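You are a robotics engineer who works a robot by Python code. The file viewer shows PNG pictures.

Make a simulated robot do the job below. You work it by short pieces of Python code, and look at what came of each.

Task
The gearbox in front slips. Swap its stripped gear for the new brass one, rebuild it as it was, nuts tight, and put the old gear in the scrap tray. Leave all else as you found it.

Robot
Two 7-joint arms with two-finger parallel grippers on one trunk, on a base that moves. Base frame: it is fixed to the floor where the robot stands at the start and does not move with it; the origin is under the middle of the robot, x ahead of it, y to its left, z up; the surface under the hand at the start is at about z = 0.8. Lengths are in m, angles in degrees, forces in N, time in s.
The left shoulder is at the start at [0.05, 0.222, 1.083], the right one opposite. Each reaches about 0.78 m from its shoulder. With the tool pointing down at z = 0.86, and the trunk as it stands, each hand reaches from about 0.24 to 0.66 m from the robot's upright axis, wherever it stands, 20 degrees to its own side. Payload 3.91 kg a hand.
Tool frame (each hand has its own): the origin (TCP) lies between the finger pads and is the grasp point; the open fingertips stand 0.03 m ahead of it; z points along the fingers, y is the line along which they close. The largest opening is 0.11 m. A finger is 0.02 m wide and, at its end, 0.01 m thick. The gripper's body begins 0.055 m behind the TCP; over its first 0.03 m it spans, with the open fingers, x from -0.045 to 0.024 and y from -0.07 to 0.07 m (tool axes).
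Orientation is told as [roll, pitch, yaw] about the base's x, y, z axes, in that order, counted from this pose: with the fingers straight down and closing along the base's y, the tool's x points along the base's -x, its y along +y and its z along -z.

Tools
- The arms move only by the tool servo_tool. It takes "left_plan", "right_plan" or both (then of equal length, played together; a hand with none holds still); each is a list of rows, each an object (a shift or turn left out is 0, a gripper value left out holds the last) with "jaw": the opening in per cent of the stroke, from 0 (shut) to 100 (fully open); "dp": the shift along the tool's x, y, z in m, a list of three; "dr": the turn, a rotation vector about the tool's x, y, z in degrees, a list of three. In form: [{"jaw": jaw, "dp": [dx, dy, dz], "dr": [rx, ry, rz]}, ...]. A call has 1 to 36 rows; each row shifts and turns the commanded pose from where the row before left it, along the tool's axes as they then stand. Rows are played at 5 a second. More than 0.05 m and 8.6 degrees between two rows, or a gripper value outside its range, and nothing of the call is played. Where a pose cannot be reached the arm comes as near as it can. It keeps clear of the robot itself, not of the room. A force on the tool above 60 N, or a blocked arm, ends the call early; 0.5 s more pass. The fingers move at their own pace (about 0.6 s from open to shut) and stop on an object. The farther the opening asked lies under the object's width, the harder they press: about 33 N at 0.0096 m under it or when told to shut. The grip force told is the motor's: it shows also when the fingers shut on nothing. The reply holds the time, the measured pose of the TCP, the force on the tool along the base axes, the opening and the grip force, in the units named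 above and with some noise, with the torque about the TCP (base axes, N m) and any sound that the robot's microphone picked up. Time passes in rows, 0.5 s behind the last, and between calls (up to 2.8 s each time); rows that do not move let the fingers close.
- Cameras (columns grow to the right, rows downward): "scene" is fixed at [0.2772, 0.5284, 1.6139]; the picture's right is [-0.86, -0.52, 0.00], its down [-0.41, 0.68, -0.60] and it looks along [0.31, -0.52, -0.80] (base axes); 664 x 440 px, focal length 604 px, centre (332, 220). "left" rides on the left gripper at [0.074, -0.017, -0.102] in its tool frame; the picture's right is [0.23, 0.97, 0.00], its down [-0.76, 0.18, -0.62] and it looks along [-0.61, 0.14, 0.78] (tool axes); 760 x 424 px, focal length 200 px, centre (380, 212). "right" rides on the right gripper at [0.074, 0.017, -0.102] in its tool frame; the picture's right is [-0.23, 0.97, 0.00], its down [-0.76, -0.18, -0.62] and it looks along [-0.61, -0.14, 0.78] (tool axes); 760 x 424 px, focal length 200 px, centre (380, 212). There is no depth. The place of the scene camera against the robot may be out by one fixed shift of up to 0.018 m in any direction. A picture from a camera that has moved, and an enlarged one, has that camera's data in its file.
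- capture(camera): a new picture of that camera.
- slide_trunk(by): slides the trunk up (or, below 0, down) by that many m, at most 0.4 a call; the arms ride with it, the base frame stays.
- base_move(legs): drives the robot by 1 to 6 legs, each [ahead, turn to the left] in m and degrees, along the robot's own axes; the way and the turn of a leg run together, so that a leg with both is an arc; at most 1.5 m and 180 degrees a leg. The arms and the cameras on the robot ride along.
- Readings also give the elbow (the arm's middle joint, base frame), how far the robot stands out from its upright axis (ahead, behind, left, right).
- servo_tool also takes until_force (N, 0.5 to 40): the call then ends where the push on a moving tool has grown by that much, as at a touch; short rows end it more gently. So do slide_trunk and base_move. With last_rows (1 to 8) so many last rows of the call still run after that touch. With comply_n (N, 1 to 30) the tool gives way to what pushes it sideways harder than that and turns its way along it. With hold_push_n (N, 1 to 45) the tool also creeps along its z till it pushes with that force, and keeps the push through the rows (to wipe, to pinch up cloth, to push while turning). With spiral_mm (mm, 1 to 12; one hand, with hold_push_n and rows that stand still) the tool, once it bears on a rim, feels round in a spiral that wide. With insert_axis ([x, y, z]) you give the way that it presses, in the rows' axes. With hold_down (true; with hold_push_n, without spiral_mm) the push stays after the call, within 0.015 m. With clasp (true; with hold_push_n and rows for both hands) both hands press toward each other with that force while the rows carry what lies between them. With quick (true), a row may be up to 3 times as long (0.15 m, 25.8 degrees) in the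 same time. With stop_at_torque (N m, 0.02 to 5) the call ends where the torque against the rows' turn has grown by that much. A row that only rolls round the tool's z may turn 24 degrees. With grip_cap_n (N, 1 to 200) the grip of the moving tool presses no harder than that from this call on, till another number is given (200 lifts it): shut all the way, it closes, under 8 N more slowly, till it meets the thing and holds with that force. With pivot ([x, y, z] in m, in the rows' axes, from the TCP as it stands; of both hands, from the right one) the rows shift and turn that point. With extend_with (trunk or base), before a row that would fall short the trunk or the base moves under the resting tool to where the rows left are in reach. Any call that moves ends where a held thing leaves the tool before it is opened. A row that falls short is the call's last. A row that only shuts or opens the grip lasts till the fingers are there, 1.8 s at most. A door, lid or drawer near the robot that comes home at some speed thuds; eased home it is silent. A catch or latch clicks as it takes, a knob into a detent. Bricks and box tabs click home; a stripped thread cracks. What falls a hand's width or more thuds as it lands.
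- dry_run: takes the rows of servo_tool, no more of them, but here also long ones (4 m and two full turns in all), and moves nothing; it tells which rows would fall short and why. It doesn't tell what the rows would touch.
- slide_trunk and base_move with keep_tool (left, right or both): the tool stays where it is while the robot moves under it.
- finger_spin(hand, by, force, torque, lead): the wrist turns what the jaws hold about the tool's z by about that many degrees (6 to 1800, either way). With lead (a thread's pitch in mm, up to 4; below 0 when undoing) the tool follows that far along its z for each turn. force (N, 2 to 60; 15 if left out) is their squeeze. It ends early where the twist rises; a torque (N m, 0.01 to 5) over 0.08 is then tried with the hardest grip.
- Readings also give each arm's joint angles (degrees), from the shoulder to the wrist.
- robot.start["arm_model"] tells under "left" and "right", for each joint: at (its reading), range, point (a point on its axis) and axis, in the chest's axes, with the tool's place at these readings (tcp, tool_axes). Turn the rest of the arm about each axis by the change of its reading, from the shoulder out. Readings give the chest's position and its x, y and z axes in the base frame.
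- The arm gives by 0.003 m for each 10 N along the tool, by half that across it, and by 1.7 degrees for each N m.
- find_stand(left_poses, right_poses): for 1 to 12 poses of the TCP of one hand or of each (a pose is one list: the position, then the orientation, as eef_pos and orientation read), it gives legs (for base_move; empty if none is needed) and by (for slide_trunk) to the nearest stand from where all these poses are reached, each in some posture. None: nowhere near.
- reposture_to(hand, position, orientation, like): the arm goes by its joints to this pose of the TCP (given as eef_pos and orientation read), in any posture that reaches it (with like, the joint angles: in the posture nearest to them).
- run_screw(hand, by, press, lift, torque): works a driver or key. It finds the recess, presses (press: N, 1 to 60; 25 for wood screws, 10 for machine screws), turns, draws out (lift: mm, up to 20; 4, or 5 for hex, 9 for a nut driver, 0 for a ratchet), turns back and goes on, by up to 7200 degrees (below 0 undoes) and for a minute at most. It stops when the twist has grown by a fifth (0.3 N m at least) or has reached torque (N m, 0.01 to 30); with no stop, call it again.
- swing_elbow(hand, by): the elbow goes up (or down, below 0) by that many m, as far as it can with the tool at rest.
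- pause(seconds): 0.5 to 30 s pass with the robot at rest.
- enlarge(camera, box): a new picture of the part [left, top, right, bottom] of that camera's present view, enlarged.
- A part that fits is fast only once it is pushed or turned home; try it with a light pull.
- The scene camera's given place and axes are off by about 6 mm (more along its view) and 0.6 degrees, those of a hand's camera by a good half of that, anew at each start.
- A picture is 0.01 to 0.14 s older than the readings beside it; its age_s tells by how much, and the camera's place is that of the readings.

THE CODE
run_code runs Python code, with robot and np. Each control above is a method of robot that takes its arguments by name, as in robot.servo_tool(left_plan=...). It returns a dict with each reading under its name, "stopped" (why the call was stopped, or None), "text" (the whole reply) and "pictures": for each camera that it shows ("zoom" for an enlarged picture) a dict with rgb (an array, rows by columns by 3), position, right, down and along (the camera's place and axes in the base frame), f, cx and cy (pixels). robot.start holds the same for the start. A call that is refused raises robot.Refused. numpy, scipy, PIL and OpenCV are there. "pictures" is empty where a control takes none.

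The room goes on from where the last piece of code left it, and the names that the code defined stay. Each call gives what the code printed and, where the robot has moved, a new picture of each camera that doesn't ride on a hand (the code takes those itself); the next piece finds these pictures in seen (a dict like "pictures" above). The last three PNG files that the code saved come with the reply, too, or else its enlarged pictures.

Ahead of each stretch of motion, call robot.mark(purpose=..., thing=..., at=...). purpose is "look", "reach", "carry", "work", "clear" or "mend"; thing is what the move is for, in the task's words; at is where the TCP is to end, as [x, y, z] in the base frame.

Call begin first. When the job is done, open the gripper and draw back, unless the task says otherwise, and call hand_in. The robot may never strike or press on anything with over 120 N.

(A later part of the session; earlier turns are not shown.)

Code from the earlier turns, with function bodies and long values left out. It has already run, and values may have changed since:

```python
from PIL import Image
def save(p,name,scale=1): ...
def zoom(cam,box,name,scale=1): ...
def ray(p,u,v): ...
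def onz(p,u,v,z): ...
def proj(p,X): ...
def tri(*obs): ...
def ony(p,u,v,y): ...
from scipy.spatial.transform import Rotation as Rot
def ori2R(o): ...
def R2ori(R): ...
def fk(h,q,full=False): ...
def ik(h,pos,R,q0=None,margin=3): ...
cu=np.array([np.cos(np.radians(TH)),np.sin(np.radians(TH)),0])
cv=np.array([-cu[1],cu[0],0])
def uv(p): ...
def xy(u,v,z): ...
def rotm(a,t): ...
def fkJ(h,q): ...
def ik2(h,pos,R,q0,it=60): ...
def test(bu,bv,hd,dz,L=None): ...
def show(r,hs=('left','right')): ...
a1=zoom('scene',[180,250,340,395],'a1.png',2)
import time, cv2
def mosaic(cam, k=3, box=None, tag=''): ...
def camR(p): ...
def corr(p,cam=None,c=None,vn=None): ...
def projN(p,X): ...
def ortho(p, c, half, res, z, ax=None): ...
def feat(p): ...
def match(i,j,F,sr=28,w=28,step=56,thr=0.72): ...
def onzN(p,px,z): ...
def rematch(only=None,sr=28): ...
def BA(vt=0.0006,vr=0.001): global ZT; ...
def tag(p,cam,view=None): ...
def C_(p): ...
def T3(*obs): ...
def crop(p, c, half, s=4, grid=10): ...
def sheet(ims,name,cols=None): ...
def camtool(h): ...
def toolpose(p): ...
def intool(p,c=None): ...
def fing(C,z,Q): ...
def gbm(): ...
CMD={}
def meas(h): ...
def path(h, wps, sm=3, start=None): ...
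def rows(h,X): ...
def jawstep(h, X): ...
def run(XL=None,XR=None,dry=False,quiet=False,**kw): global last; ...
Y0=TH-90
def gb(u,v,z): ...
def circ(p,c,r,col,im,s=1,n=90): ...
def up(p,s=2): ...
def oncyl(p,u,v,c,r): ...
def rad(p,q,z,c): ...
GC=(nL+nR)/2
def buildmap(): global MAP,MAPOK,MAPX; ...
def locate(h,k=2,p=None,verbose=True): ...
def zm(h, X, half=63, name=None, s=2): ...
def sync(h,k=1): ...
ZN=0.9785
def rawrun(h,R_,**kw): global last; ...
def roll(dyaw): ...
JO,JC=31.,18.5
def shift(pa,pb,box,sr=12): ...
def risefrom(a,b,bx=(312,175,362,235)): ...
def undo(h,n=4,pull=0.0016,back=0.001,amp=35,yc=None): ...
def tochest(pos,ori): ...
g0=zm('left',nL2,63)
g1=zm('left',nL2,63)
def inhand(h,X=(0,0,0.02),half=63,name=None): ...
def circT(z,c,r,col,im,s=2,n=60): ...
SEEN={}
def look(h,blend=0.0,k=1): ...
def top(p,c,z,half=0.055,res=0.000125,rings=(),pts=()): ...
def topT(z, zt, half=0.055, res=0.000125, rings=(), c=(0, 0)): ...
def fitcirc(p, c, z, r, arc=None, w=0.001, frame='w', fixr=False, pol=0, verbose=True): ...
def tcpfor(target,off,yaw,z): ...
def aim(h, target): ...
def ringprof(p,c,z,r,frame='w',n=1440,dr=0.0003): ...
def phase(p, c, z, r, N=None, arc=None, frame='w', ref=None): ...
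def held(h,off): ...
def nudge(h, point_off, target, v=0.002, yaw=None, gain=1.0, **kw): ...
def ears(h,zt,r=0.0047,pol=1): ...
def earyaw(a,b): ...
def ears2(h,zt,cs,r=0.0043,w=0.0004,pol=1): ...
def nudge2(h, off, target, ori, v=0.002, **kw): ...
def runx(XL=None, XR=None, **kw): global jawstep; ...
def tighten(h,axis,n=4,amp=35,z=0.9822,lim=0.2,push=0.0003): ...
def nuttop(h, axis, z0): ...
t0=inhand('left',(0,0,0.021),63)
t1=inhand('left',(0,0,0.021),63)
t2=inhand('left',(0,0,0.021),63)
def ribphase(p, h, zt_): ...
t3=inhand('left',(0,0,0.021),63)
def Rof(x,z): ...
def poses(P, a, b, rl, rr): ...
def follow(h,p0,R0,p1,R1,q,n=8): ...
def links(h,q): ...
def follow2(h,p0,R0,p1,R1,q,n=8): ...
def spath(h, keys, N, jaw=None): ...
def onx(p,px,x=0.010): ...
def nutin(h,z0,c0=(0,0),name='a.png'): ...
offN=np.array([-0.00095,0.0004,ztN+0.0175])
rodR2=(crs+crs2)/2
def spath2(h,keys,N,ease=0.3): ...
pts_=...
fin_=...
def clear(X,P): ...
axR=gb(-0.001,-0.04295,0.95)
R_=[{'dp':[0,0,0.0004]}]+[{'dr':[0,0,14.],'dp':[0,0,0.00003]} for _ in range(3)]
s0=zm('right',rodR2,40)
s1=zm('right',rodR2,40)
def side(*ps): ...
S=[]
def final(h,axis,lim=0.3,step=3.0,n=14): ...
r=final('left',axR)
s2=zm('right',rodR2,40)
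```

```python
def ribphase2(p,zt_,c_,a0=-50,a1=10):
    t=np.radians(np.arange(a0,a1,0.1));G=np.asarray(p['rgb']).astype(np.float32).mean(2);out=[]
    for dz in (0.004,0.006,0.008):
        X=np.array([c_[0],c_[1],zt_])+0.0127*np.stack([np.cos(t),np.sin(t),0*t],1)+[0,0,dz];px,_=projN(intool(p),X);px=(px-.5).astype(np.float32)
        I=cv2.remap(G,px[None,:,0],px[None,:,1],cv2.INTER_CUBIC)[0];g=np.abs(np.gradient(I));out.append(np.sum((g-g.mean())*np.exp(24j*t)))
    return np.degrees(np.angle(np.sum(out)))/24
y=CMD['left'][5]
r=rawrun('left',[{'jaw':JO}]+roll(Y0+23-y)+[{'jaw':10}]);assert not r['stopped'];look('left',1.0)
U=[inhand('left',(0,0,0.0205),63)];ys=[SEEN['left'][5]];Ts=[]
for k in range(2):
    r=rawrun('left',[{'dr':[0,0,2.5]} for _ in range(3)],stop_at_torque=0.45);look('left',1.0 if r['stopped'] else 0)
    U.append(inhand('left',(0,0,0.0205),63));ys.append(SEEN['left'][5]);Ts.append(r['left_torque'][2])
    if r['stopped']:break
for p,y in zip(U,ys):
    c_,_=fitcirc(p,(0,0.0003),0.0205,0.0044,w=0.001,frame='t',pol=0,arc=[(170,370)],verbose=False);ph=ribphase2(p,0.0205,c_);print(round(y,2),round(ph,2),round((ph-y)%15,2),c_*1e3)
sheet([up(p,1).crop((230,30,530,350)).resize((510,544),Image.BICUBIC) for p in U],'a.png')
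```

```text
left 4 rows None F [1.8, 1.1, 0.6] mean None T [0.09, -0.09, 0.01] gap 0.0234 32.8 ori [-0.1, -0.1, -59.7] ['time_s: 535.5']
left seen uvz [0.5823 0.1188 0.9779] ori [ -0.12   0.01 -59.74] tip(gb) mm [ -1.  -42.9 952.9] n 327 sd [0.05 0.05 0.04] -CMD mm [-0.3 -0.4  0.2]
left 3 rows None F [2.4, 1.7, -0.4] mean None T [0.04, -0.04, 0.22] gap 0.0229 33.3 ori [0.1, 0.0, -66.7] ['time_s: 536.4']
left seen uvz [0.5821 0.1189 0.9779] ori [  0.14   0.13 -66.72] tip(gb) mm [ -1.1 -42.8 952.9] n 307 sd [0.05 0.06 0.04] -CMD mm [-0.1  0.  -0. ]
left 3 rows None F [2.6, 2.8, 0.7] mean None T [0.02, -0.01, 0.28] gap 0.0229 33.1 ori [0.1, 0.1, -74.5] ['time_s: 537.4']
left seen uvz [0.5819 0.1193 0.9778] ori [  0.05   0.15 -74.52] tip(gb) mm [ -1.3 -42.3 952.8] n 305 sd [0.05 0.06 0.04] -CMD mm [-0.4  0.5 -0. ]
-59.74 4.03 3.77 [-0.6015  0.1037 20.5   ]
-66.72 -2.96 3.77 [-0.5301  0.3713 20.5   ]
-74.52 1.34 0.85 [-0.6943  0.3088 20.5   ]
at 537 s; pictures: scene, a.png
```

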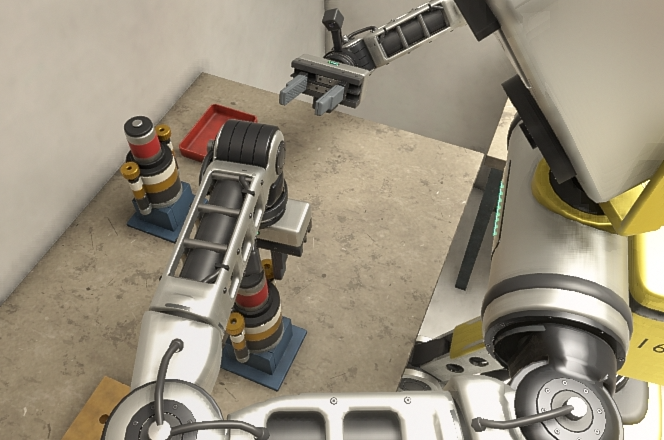

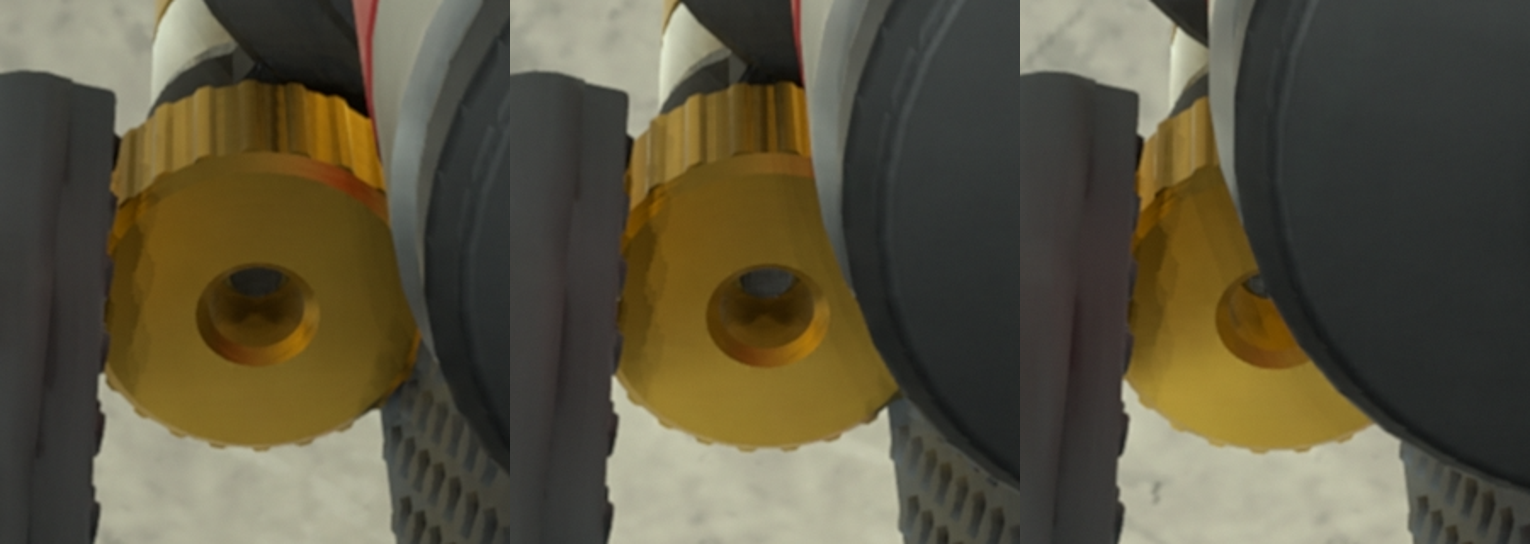

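```python
def rearphase(p,zt_,c_,a0=160,a1=235):
    t=np.radians(np.arange(a0,a1,0.1));G=np.asarray(p['rgb']).astype(np.float32);out=0
    for rr in (0.01255,0.0127,0.01285):
        X=np.array([c_[0],c_[1],zt_+0.001])+rr*np.stack([np.cos(t),np.sin(t),0*t],1);px,_=projN(intool(p),X);px=(px-.5).astype(np.float32)
        I=cv2.remap(G,px[None,:,0],px[None,:,1],cv2.INTER_CUBIC)[0];g=I[:,0]-I[:,2];g=g-np.polyval(np.polyfit(t,g,2),t);out+=np.sum(g*np.exp(24j*t))
    return np.degrees(np.angle(out))/24
ims=[]
for p,y in zip(U,ys):
    c_,_=fitcirc(p,(-0.0005,0.0003),0.0205,0.00438,w=0.0006,frame='t',pol=0,arc=[(170,330)],verbose=False,fixr=True);ph=rearphase(p,0.0205,c_);print(round(y,2),round(ph,2),round((ph-y)%15,2))
    ims.append(topT(p,0.0215,0.015,0.00006,c=c_[:2]).rotate(y-ys[0],Image.BICUBIC))
sheet(ims,'a.png')
```

```text
-59.74 -0.7 14.04
-66.72 -7.12 14.61
-74.52 6.75 6.27
at 537 s; pictures: a.png
```

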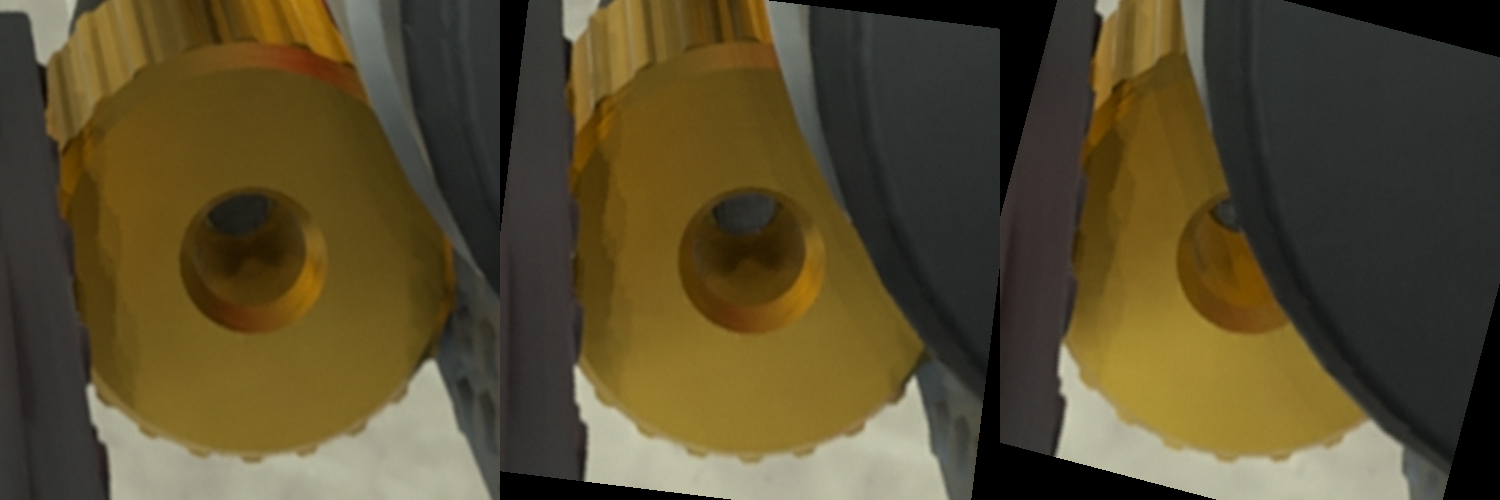

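```python
def depth(p,zt_,c0=(0,0.0003),show=None):
    c_,r_=fitcirc(p,c0,zt_,0.0044,w=0.0012,frame='t',pol=0,verbose=False)
    c_,r_=fitcirc(p,c_,zt_,0.00438,w=0.0003,frame='t',pol=0,verbose=False)
    o=intool(p)['position'];dz=0.0055
    c2,r2=fitcirc(p,c_,zt_+dz,0.002,w=0.0006,frame='t',pol=-1,arc=[(125,235)],fixr=True,verbose=False)
    c2,r2=fitcirc(p,c2,zt_+dz,0.002,w=0.0003,frame='t',pol=-1,arc=[(125,235)],fixr=True,verbose=False)
    D=c2-o;t=((c_-o)[:2]@D[:2])/(D[:2]@D[:2]);P=o+t*D
    if show is not None:show.append(topT(p,zt_+dz,0.006,0.00003,rings=((0.002,c2[0],c2[1]),),c=c_[:2]))
    return round((P[2]-zt_)*1e3,3),np.round((P-c_)[:2]*1e3,2),round(r_*1e3,3)
ims=[]
print('ZN',ZN)
for nm,p,zt_ in (('g0',g0,ZN-0.9572),('g1',g1,ZN-0.9574),('t0',t0,0.0208),('t1',t1,0.0208),('t2',t2,0.0213),('t3',t3,0.0212),('U0',U[0],0.0209),('U1',U[1],0.0209)):
    print(nm,depth(p,zt_,show=ims))
sheet(ims,'a.png',4)
```

```text
ZN 0.9785
g0 (np.float64(7.849), array([0.18, 0.6 ]), np.float64(4.277))
g1 (np.float64(6.114), array([-0.05, -0.18]), np.float64(4.135))
t0 (np.float64(5.507), array([-0.07, -0.24]), np.float64(4.38))
t1 (np.float64(5.962), array([0.14, 0.45]), np.float64(4.236))
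t2 (np.float64(5.526), array([-0.01, -0.02]), np.float64(4.367))
t3 (np.float64(5.53), array([0.  , 0.02]), np.float64(4.364))
U0 (np.float64(4.958), array([0.07, 0.23]), np.float64(4.39))
U1 (np.float64(6.192), array([0.13, 0.41]), np.float64(4.395))
at 537 s; pictures: a.png
```

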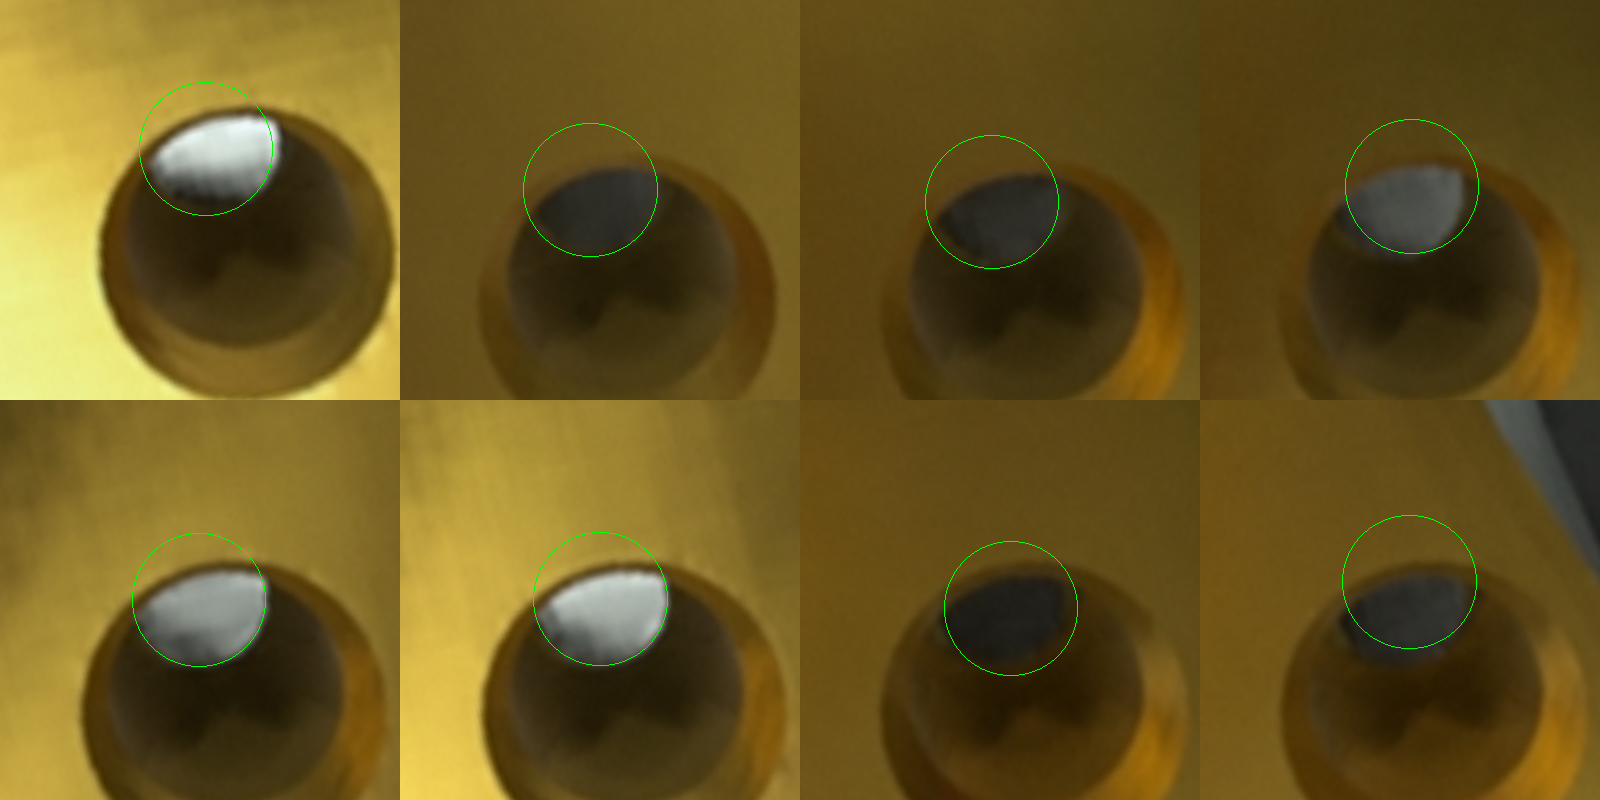

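```python
look('left',1.0);p0=CMD['left'][:3].copy();CMD['right']=meas('right')
endL=xy(0.52,0.32,1.07)
robot.mark(purpose='clear',thing='gearbox',at=[float(x) for x in endL])
XL=np.vstack([path('left',[(None,None,36,1)],sm=1)]*2+[path('left',[(p0+[0,0,0.025]-0.003*cv,[0,0,Y0],None,0.01),(p0+[0,0,0.085]-0.006*cv,[0,0,Y0],None,0.02),(xy(0.555,0.19,1.085),None,None,0.025),(endL,None,None,0.025)],sm=3)])
XL[:,6]=np.where(XL[:,2]>1.06,80,36);XL[np.argmax(XL[:,6]>50):,6]=80
n=len(XL);s=np.arange(1,n+1)/n;s=s-np.sin(2*np.pi*s)/(2*np.pi)
XR=np.array([np.r_[CMD['right'][:3]+a*(-0.05*cu-0.05*cv),CMD['right'][3:],80] for a in s])
print(clear(XL,pts_).min(),clear(XL[2:],fin_[12:]))
runx(XL=XL,XR=XR,dry=True)
r=runx(XL=XL,XR=XR)
b1=robot.enlarge(camera='scene',box=[180,250,340,395])['pictures']['zoom']
sheet([up(a1,1),up(b1,1)],'a.png')
b2=robot.enlarge(camera='scene',box=[110,90,280,250])['pictures']['zoom'];save(b2,'b.png',2)
```

```text
left seen uvz [0.5819 0.1193 0.9779] ori [  0.05   0.15 -74.52] tip(gb) mm [ -1.3 -42.4 952.9] n 308 sd [0.05 0.06 0.04] -CMD mm [-0.4  0.4 -0. ]
24.0 [ 12.  13.  15.  16.  17.  18.  21.  29.  36.  40.  43.  54.  71.  91.
 113. 128. 135.]
19 rows: every row is in reach
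left uvz [0.5213 0.3202 1.071 ] ori [  0.09   0.1  -82.64] err mm [1.3 0.2 1. ] F [0.1, -0.5, -1.1] T [0.04, 0.01, 0.01] gap 0.0884 0.0 q [105.5, 63.9, -78.0, 123.0, 110.4, -107.4, -34.5]
right uvz [ 0.5817 -0.1717  1.0347] ori [-179.79   70.21   97.78] err mm [2.  1.2 0.2] F [0.9, -0.3, 0.1] T [0.0, 0.02, 0.04] gap 0.0877 0.0 q [58.8, 88.3, -89.6, 111.2, 21.5, 72.7, -129.4]
19 rows None ['time_s: 542.0', "left joints allow a turn about the tool's z of: [140.0, -210.0]", "right joints allow a turn about the tool's z of: [300.0, -40.0]"]
at 542 s; pictures: scene, a.png, b.png
```

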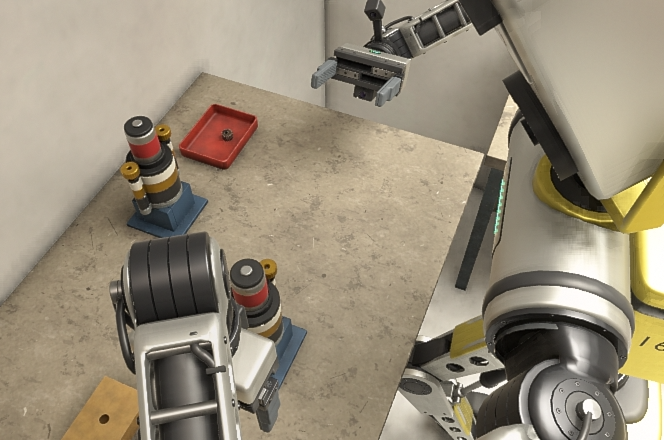

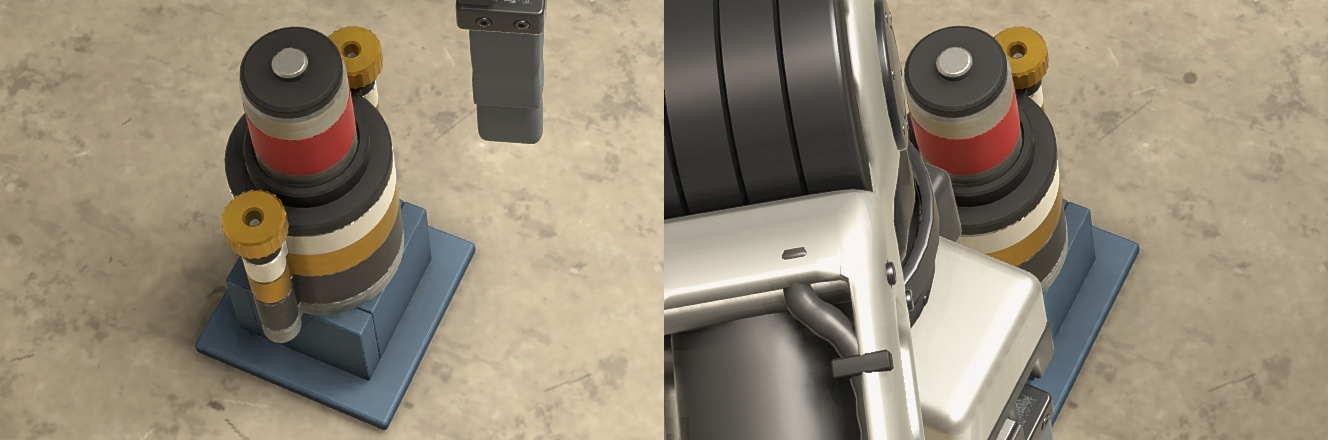

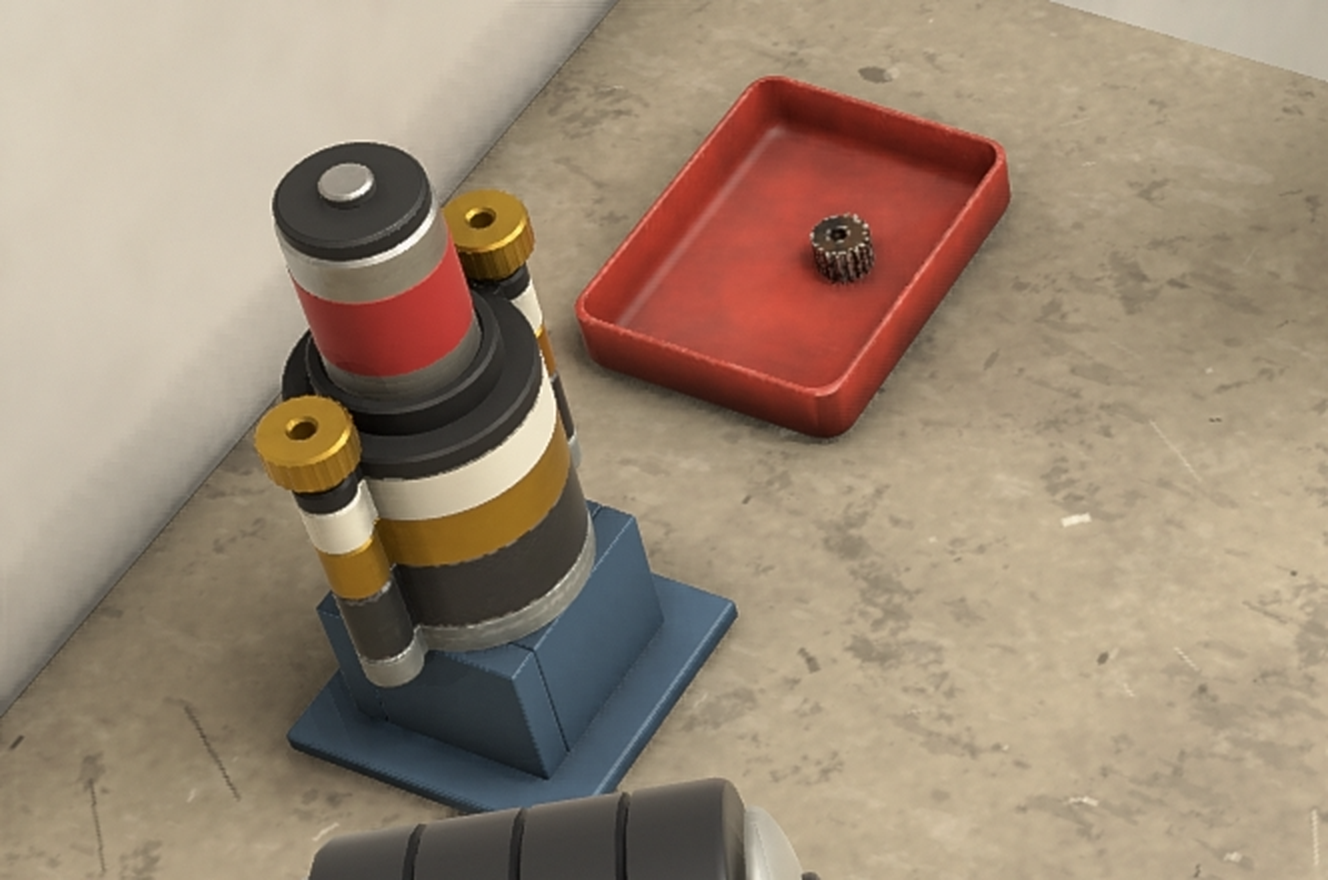

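```python
look('left',0)
zl=zm('left',gb(0,0.02,0.94),55,'a.png')
zr=zm('right',gb(0,-0.03,0.94),45,'b.png')
p=robot.capture(camera='left')['pictures']['left'];save(p,'c.png',2)
for nm,b in (('motor top',(255,35,325,95)),('right nut',(345,32,378,75)),('stand',(420,230,470,300))):print(nm,shift(a1,b1,b))
```

```text
left seen uvz [0.5214 0.3201 1.0708] ori [  0.05   0.02 -82.75] tip(gb) mm [ -61.8  158.4 1045.8] n 408 sd [0.05 0.06 0.05] -CMD mm [1.4 0.1 0.8]
motor top [ 0.47 -0.88  0.97]
right nut [1.64 0.55 0.9 ]
stand [0.01 0.05 0.99]
at 542 s; pictures: a.png, b.png, c.png
```

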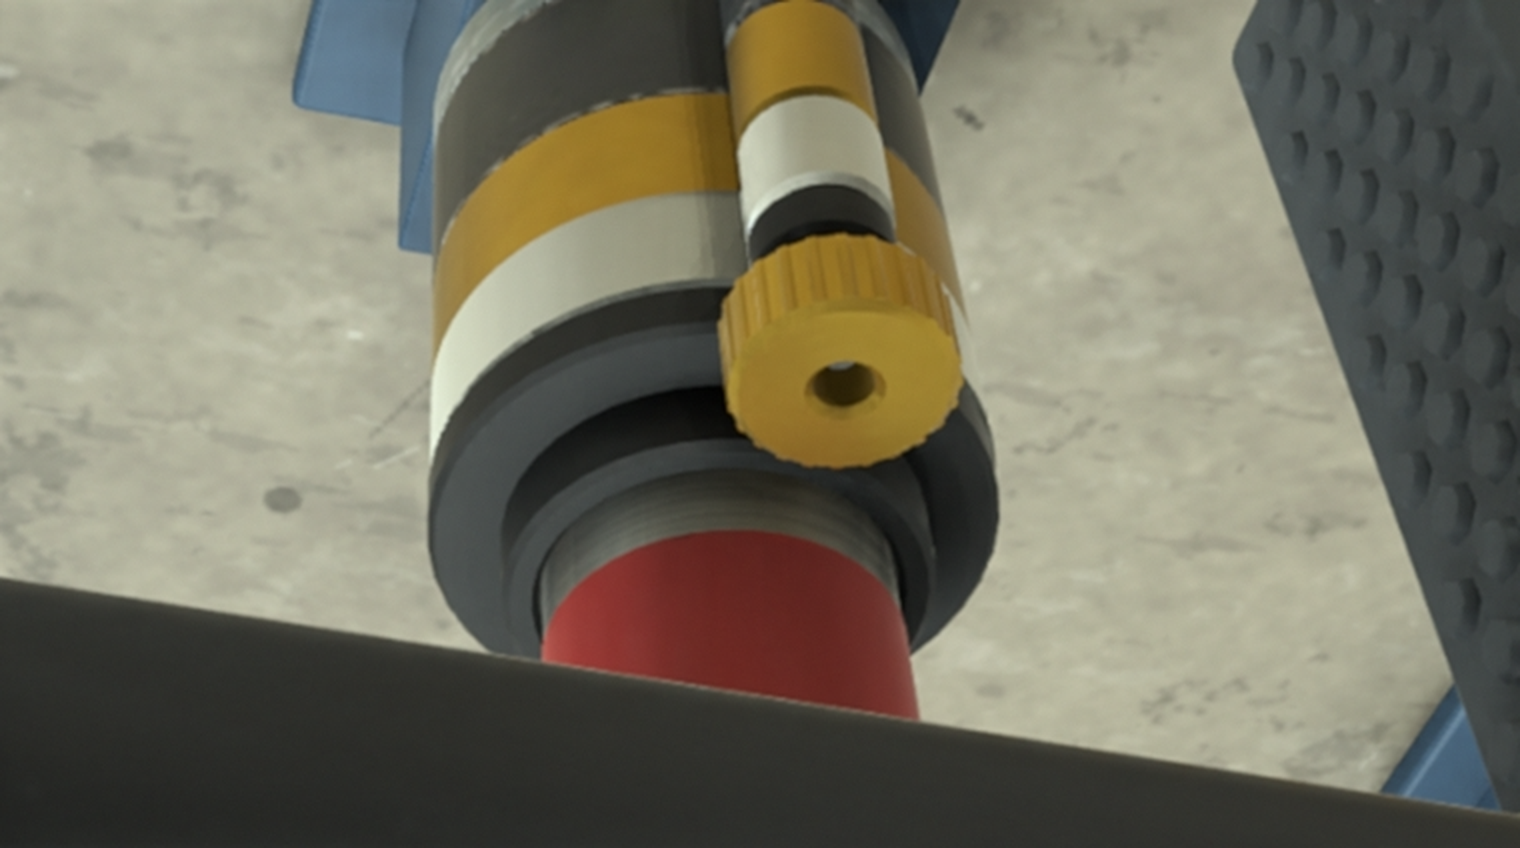

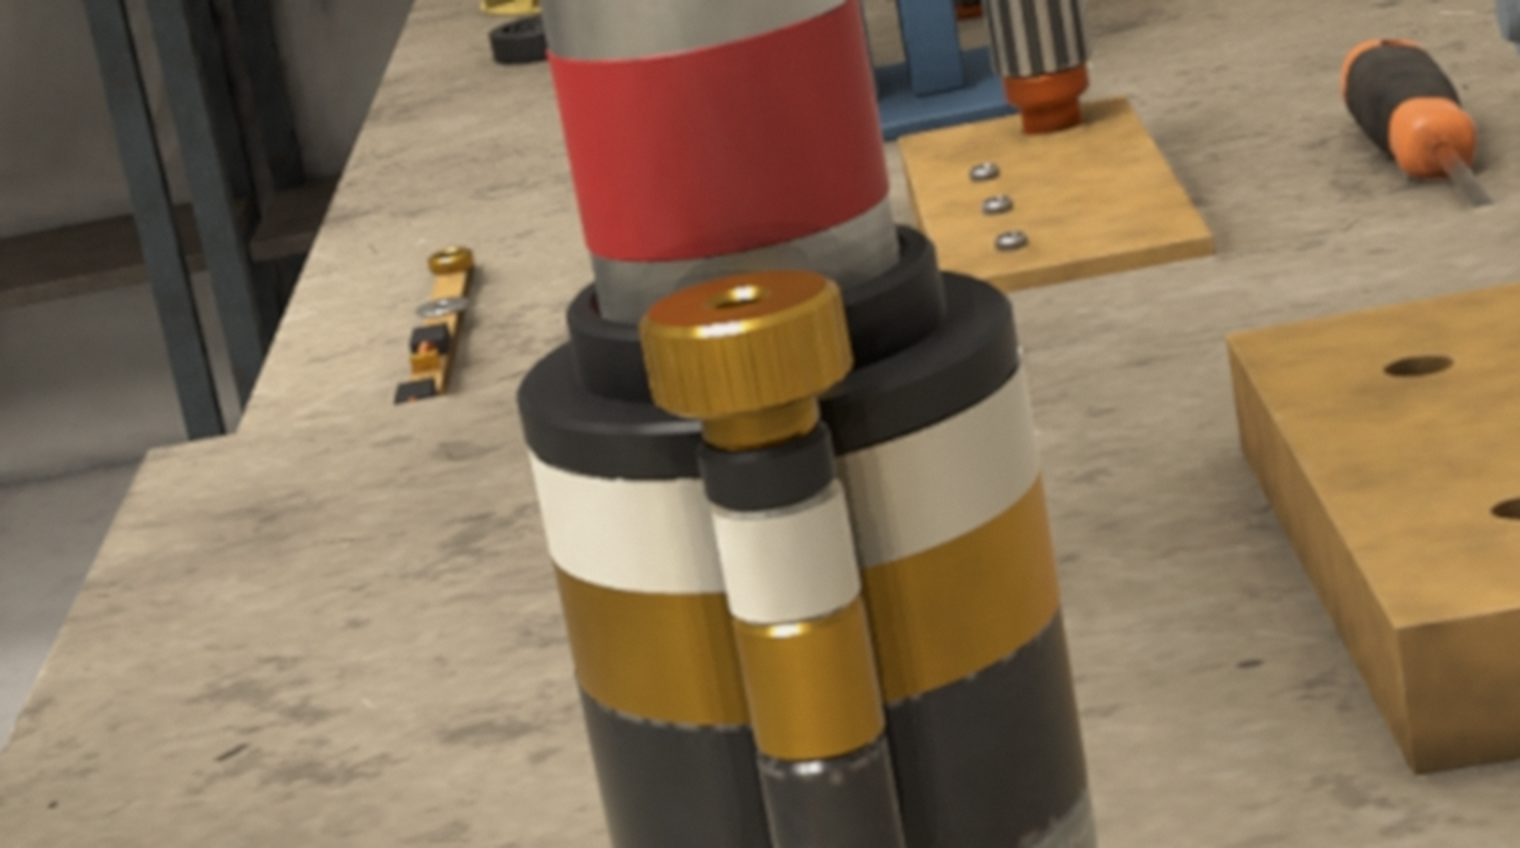

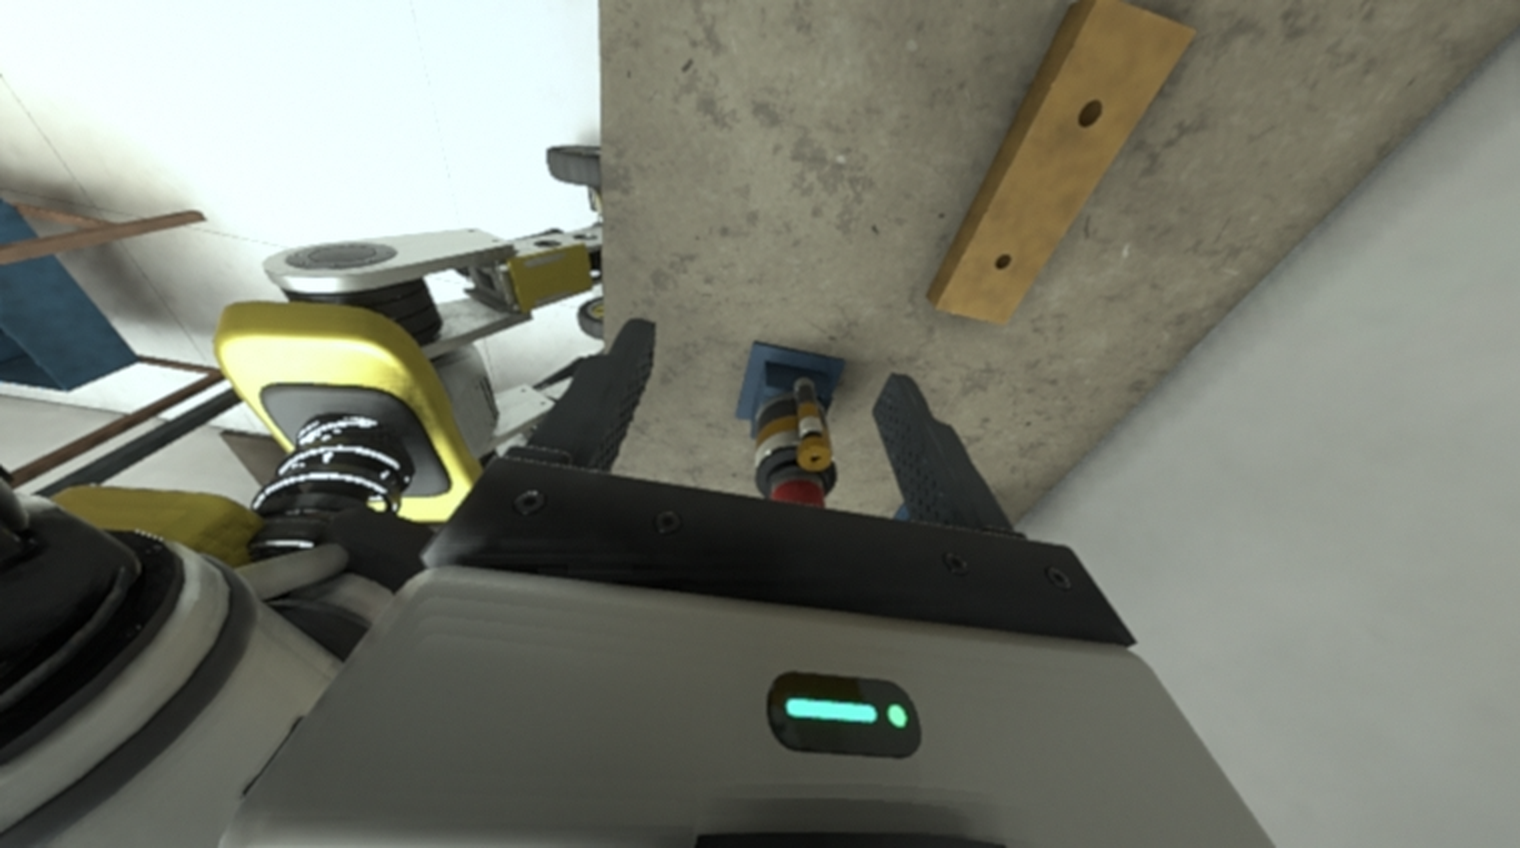

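Request:
hand_in()

```text
Handed in.
```

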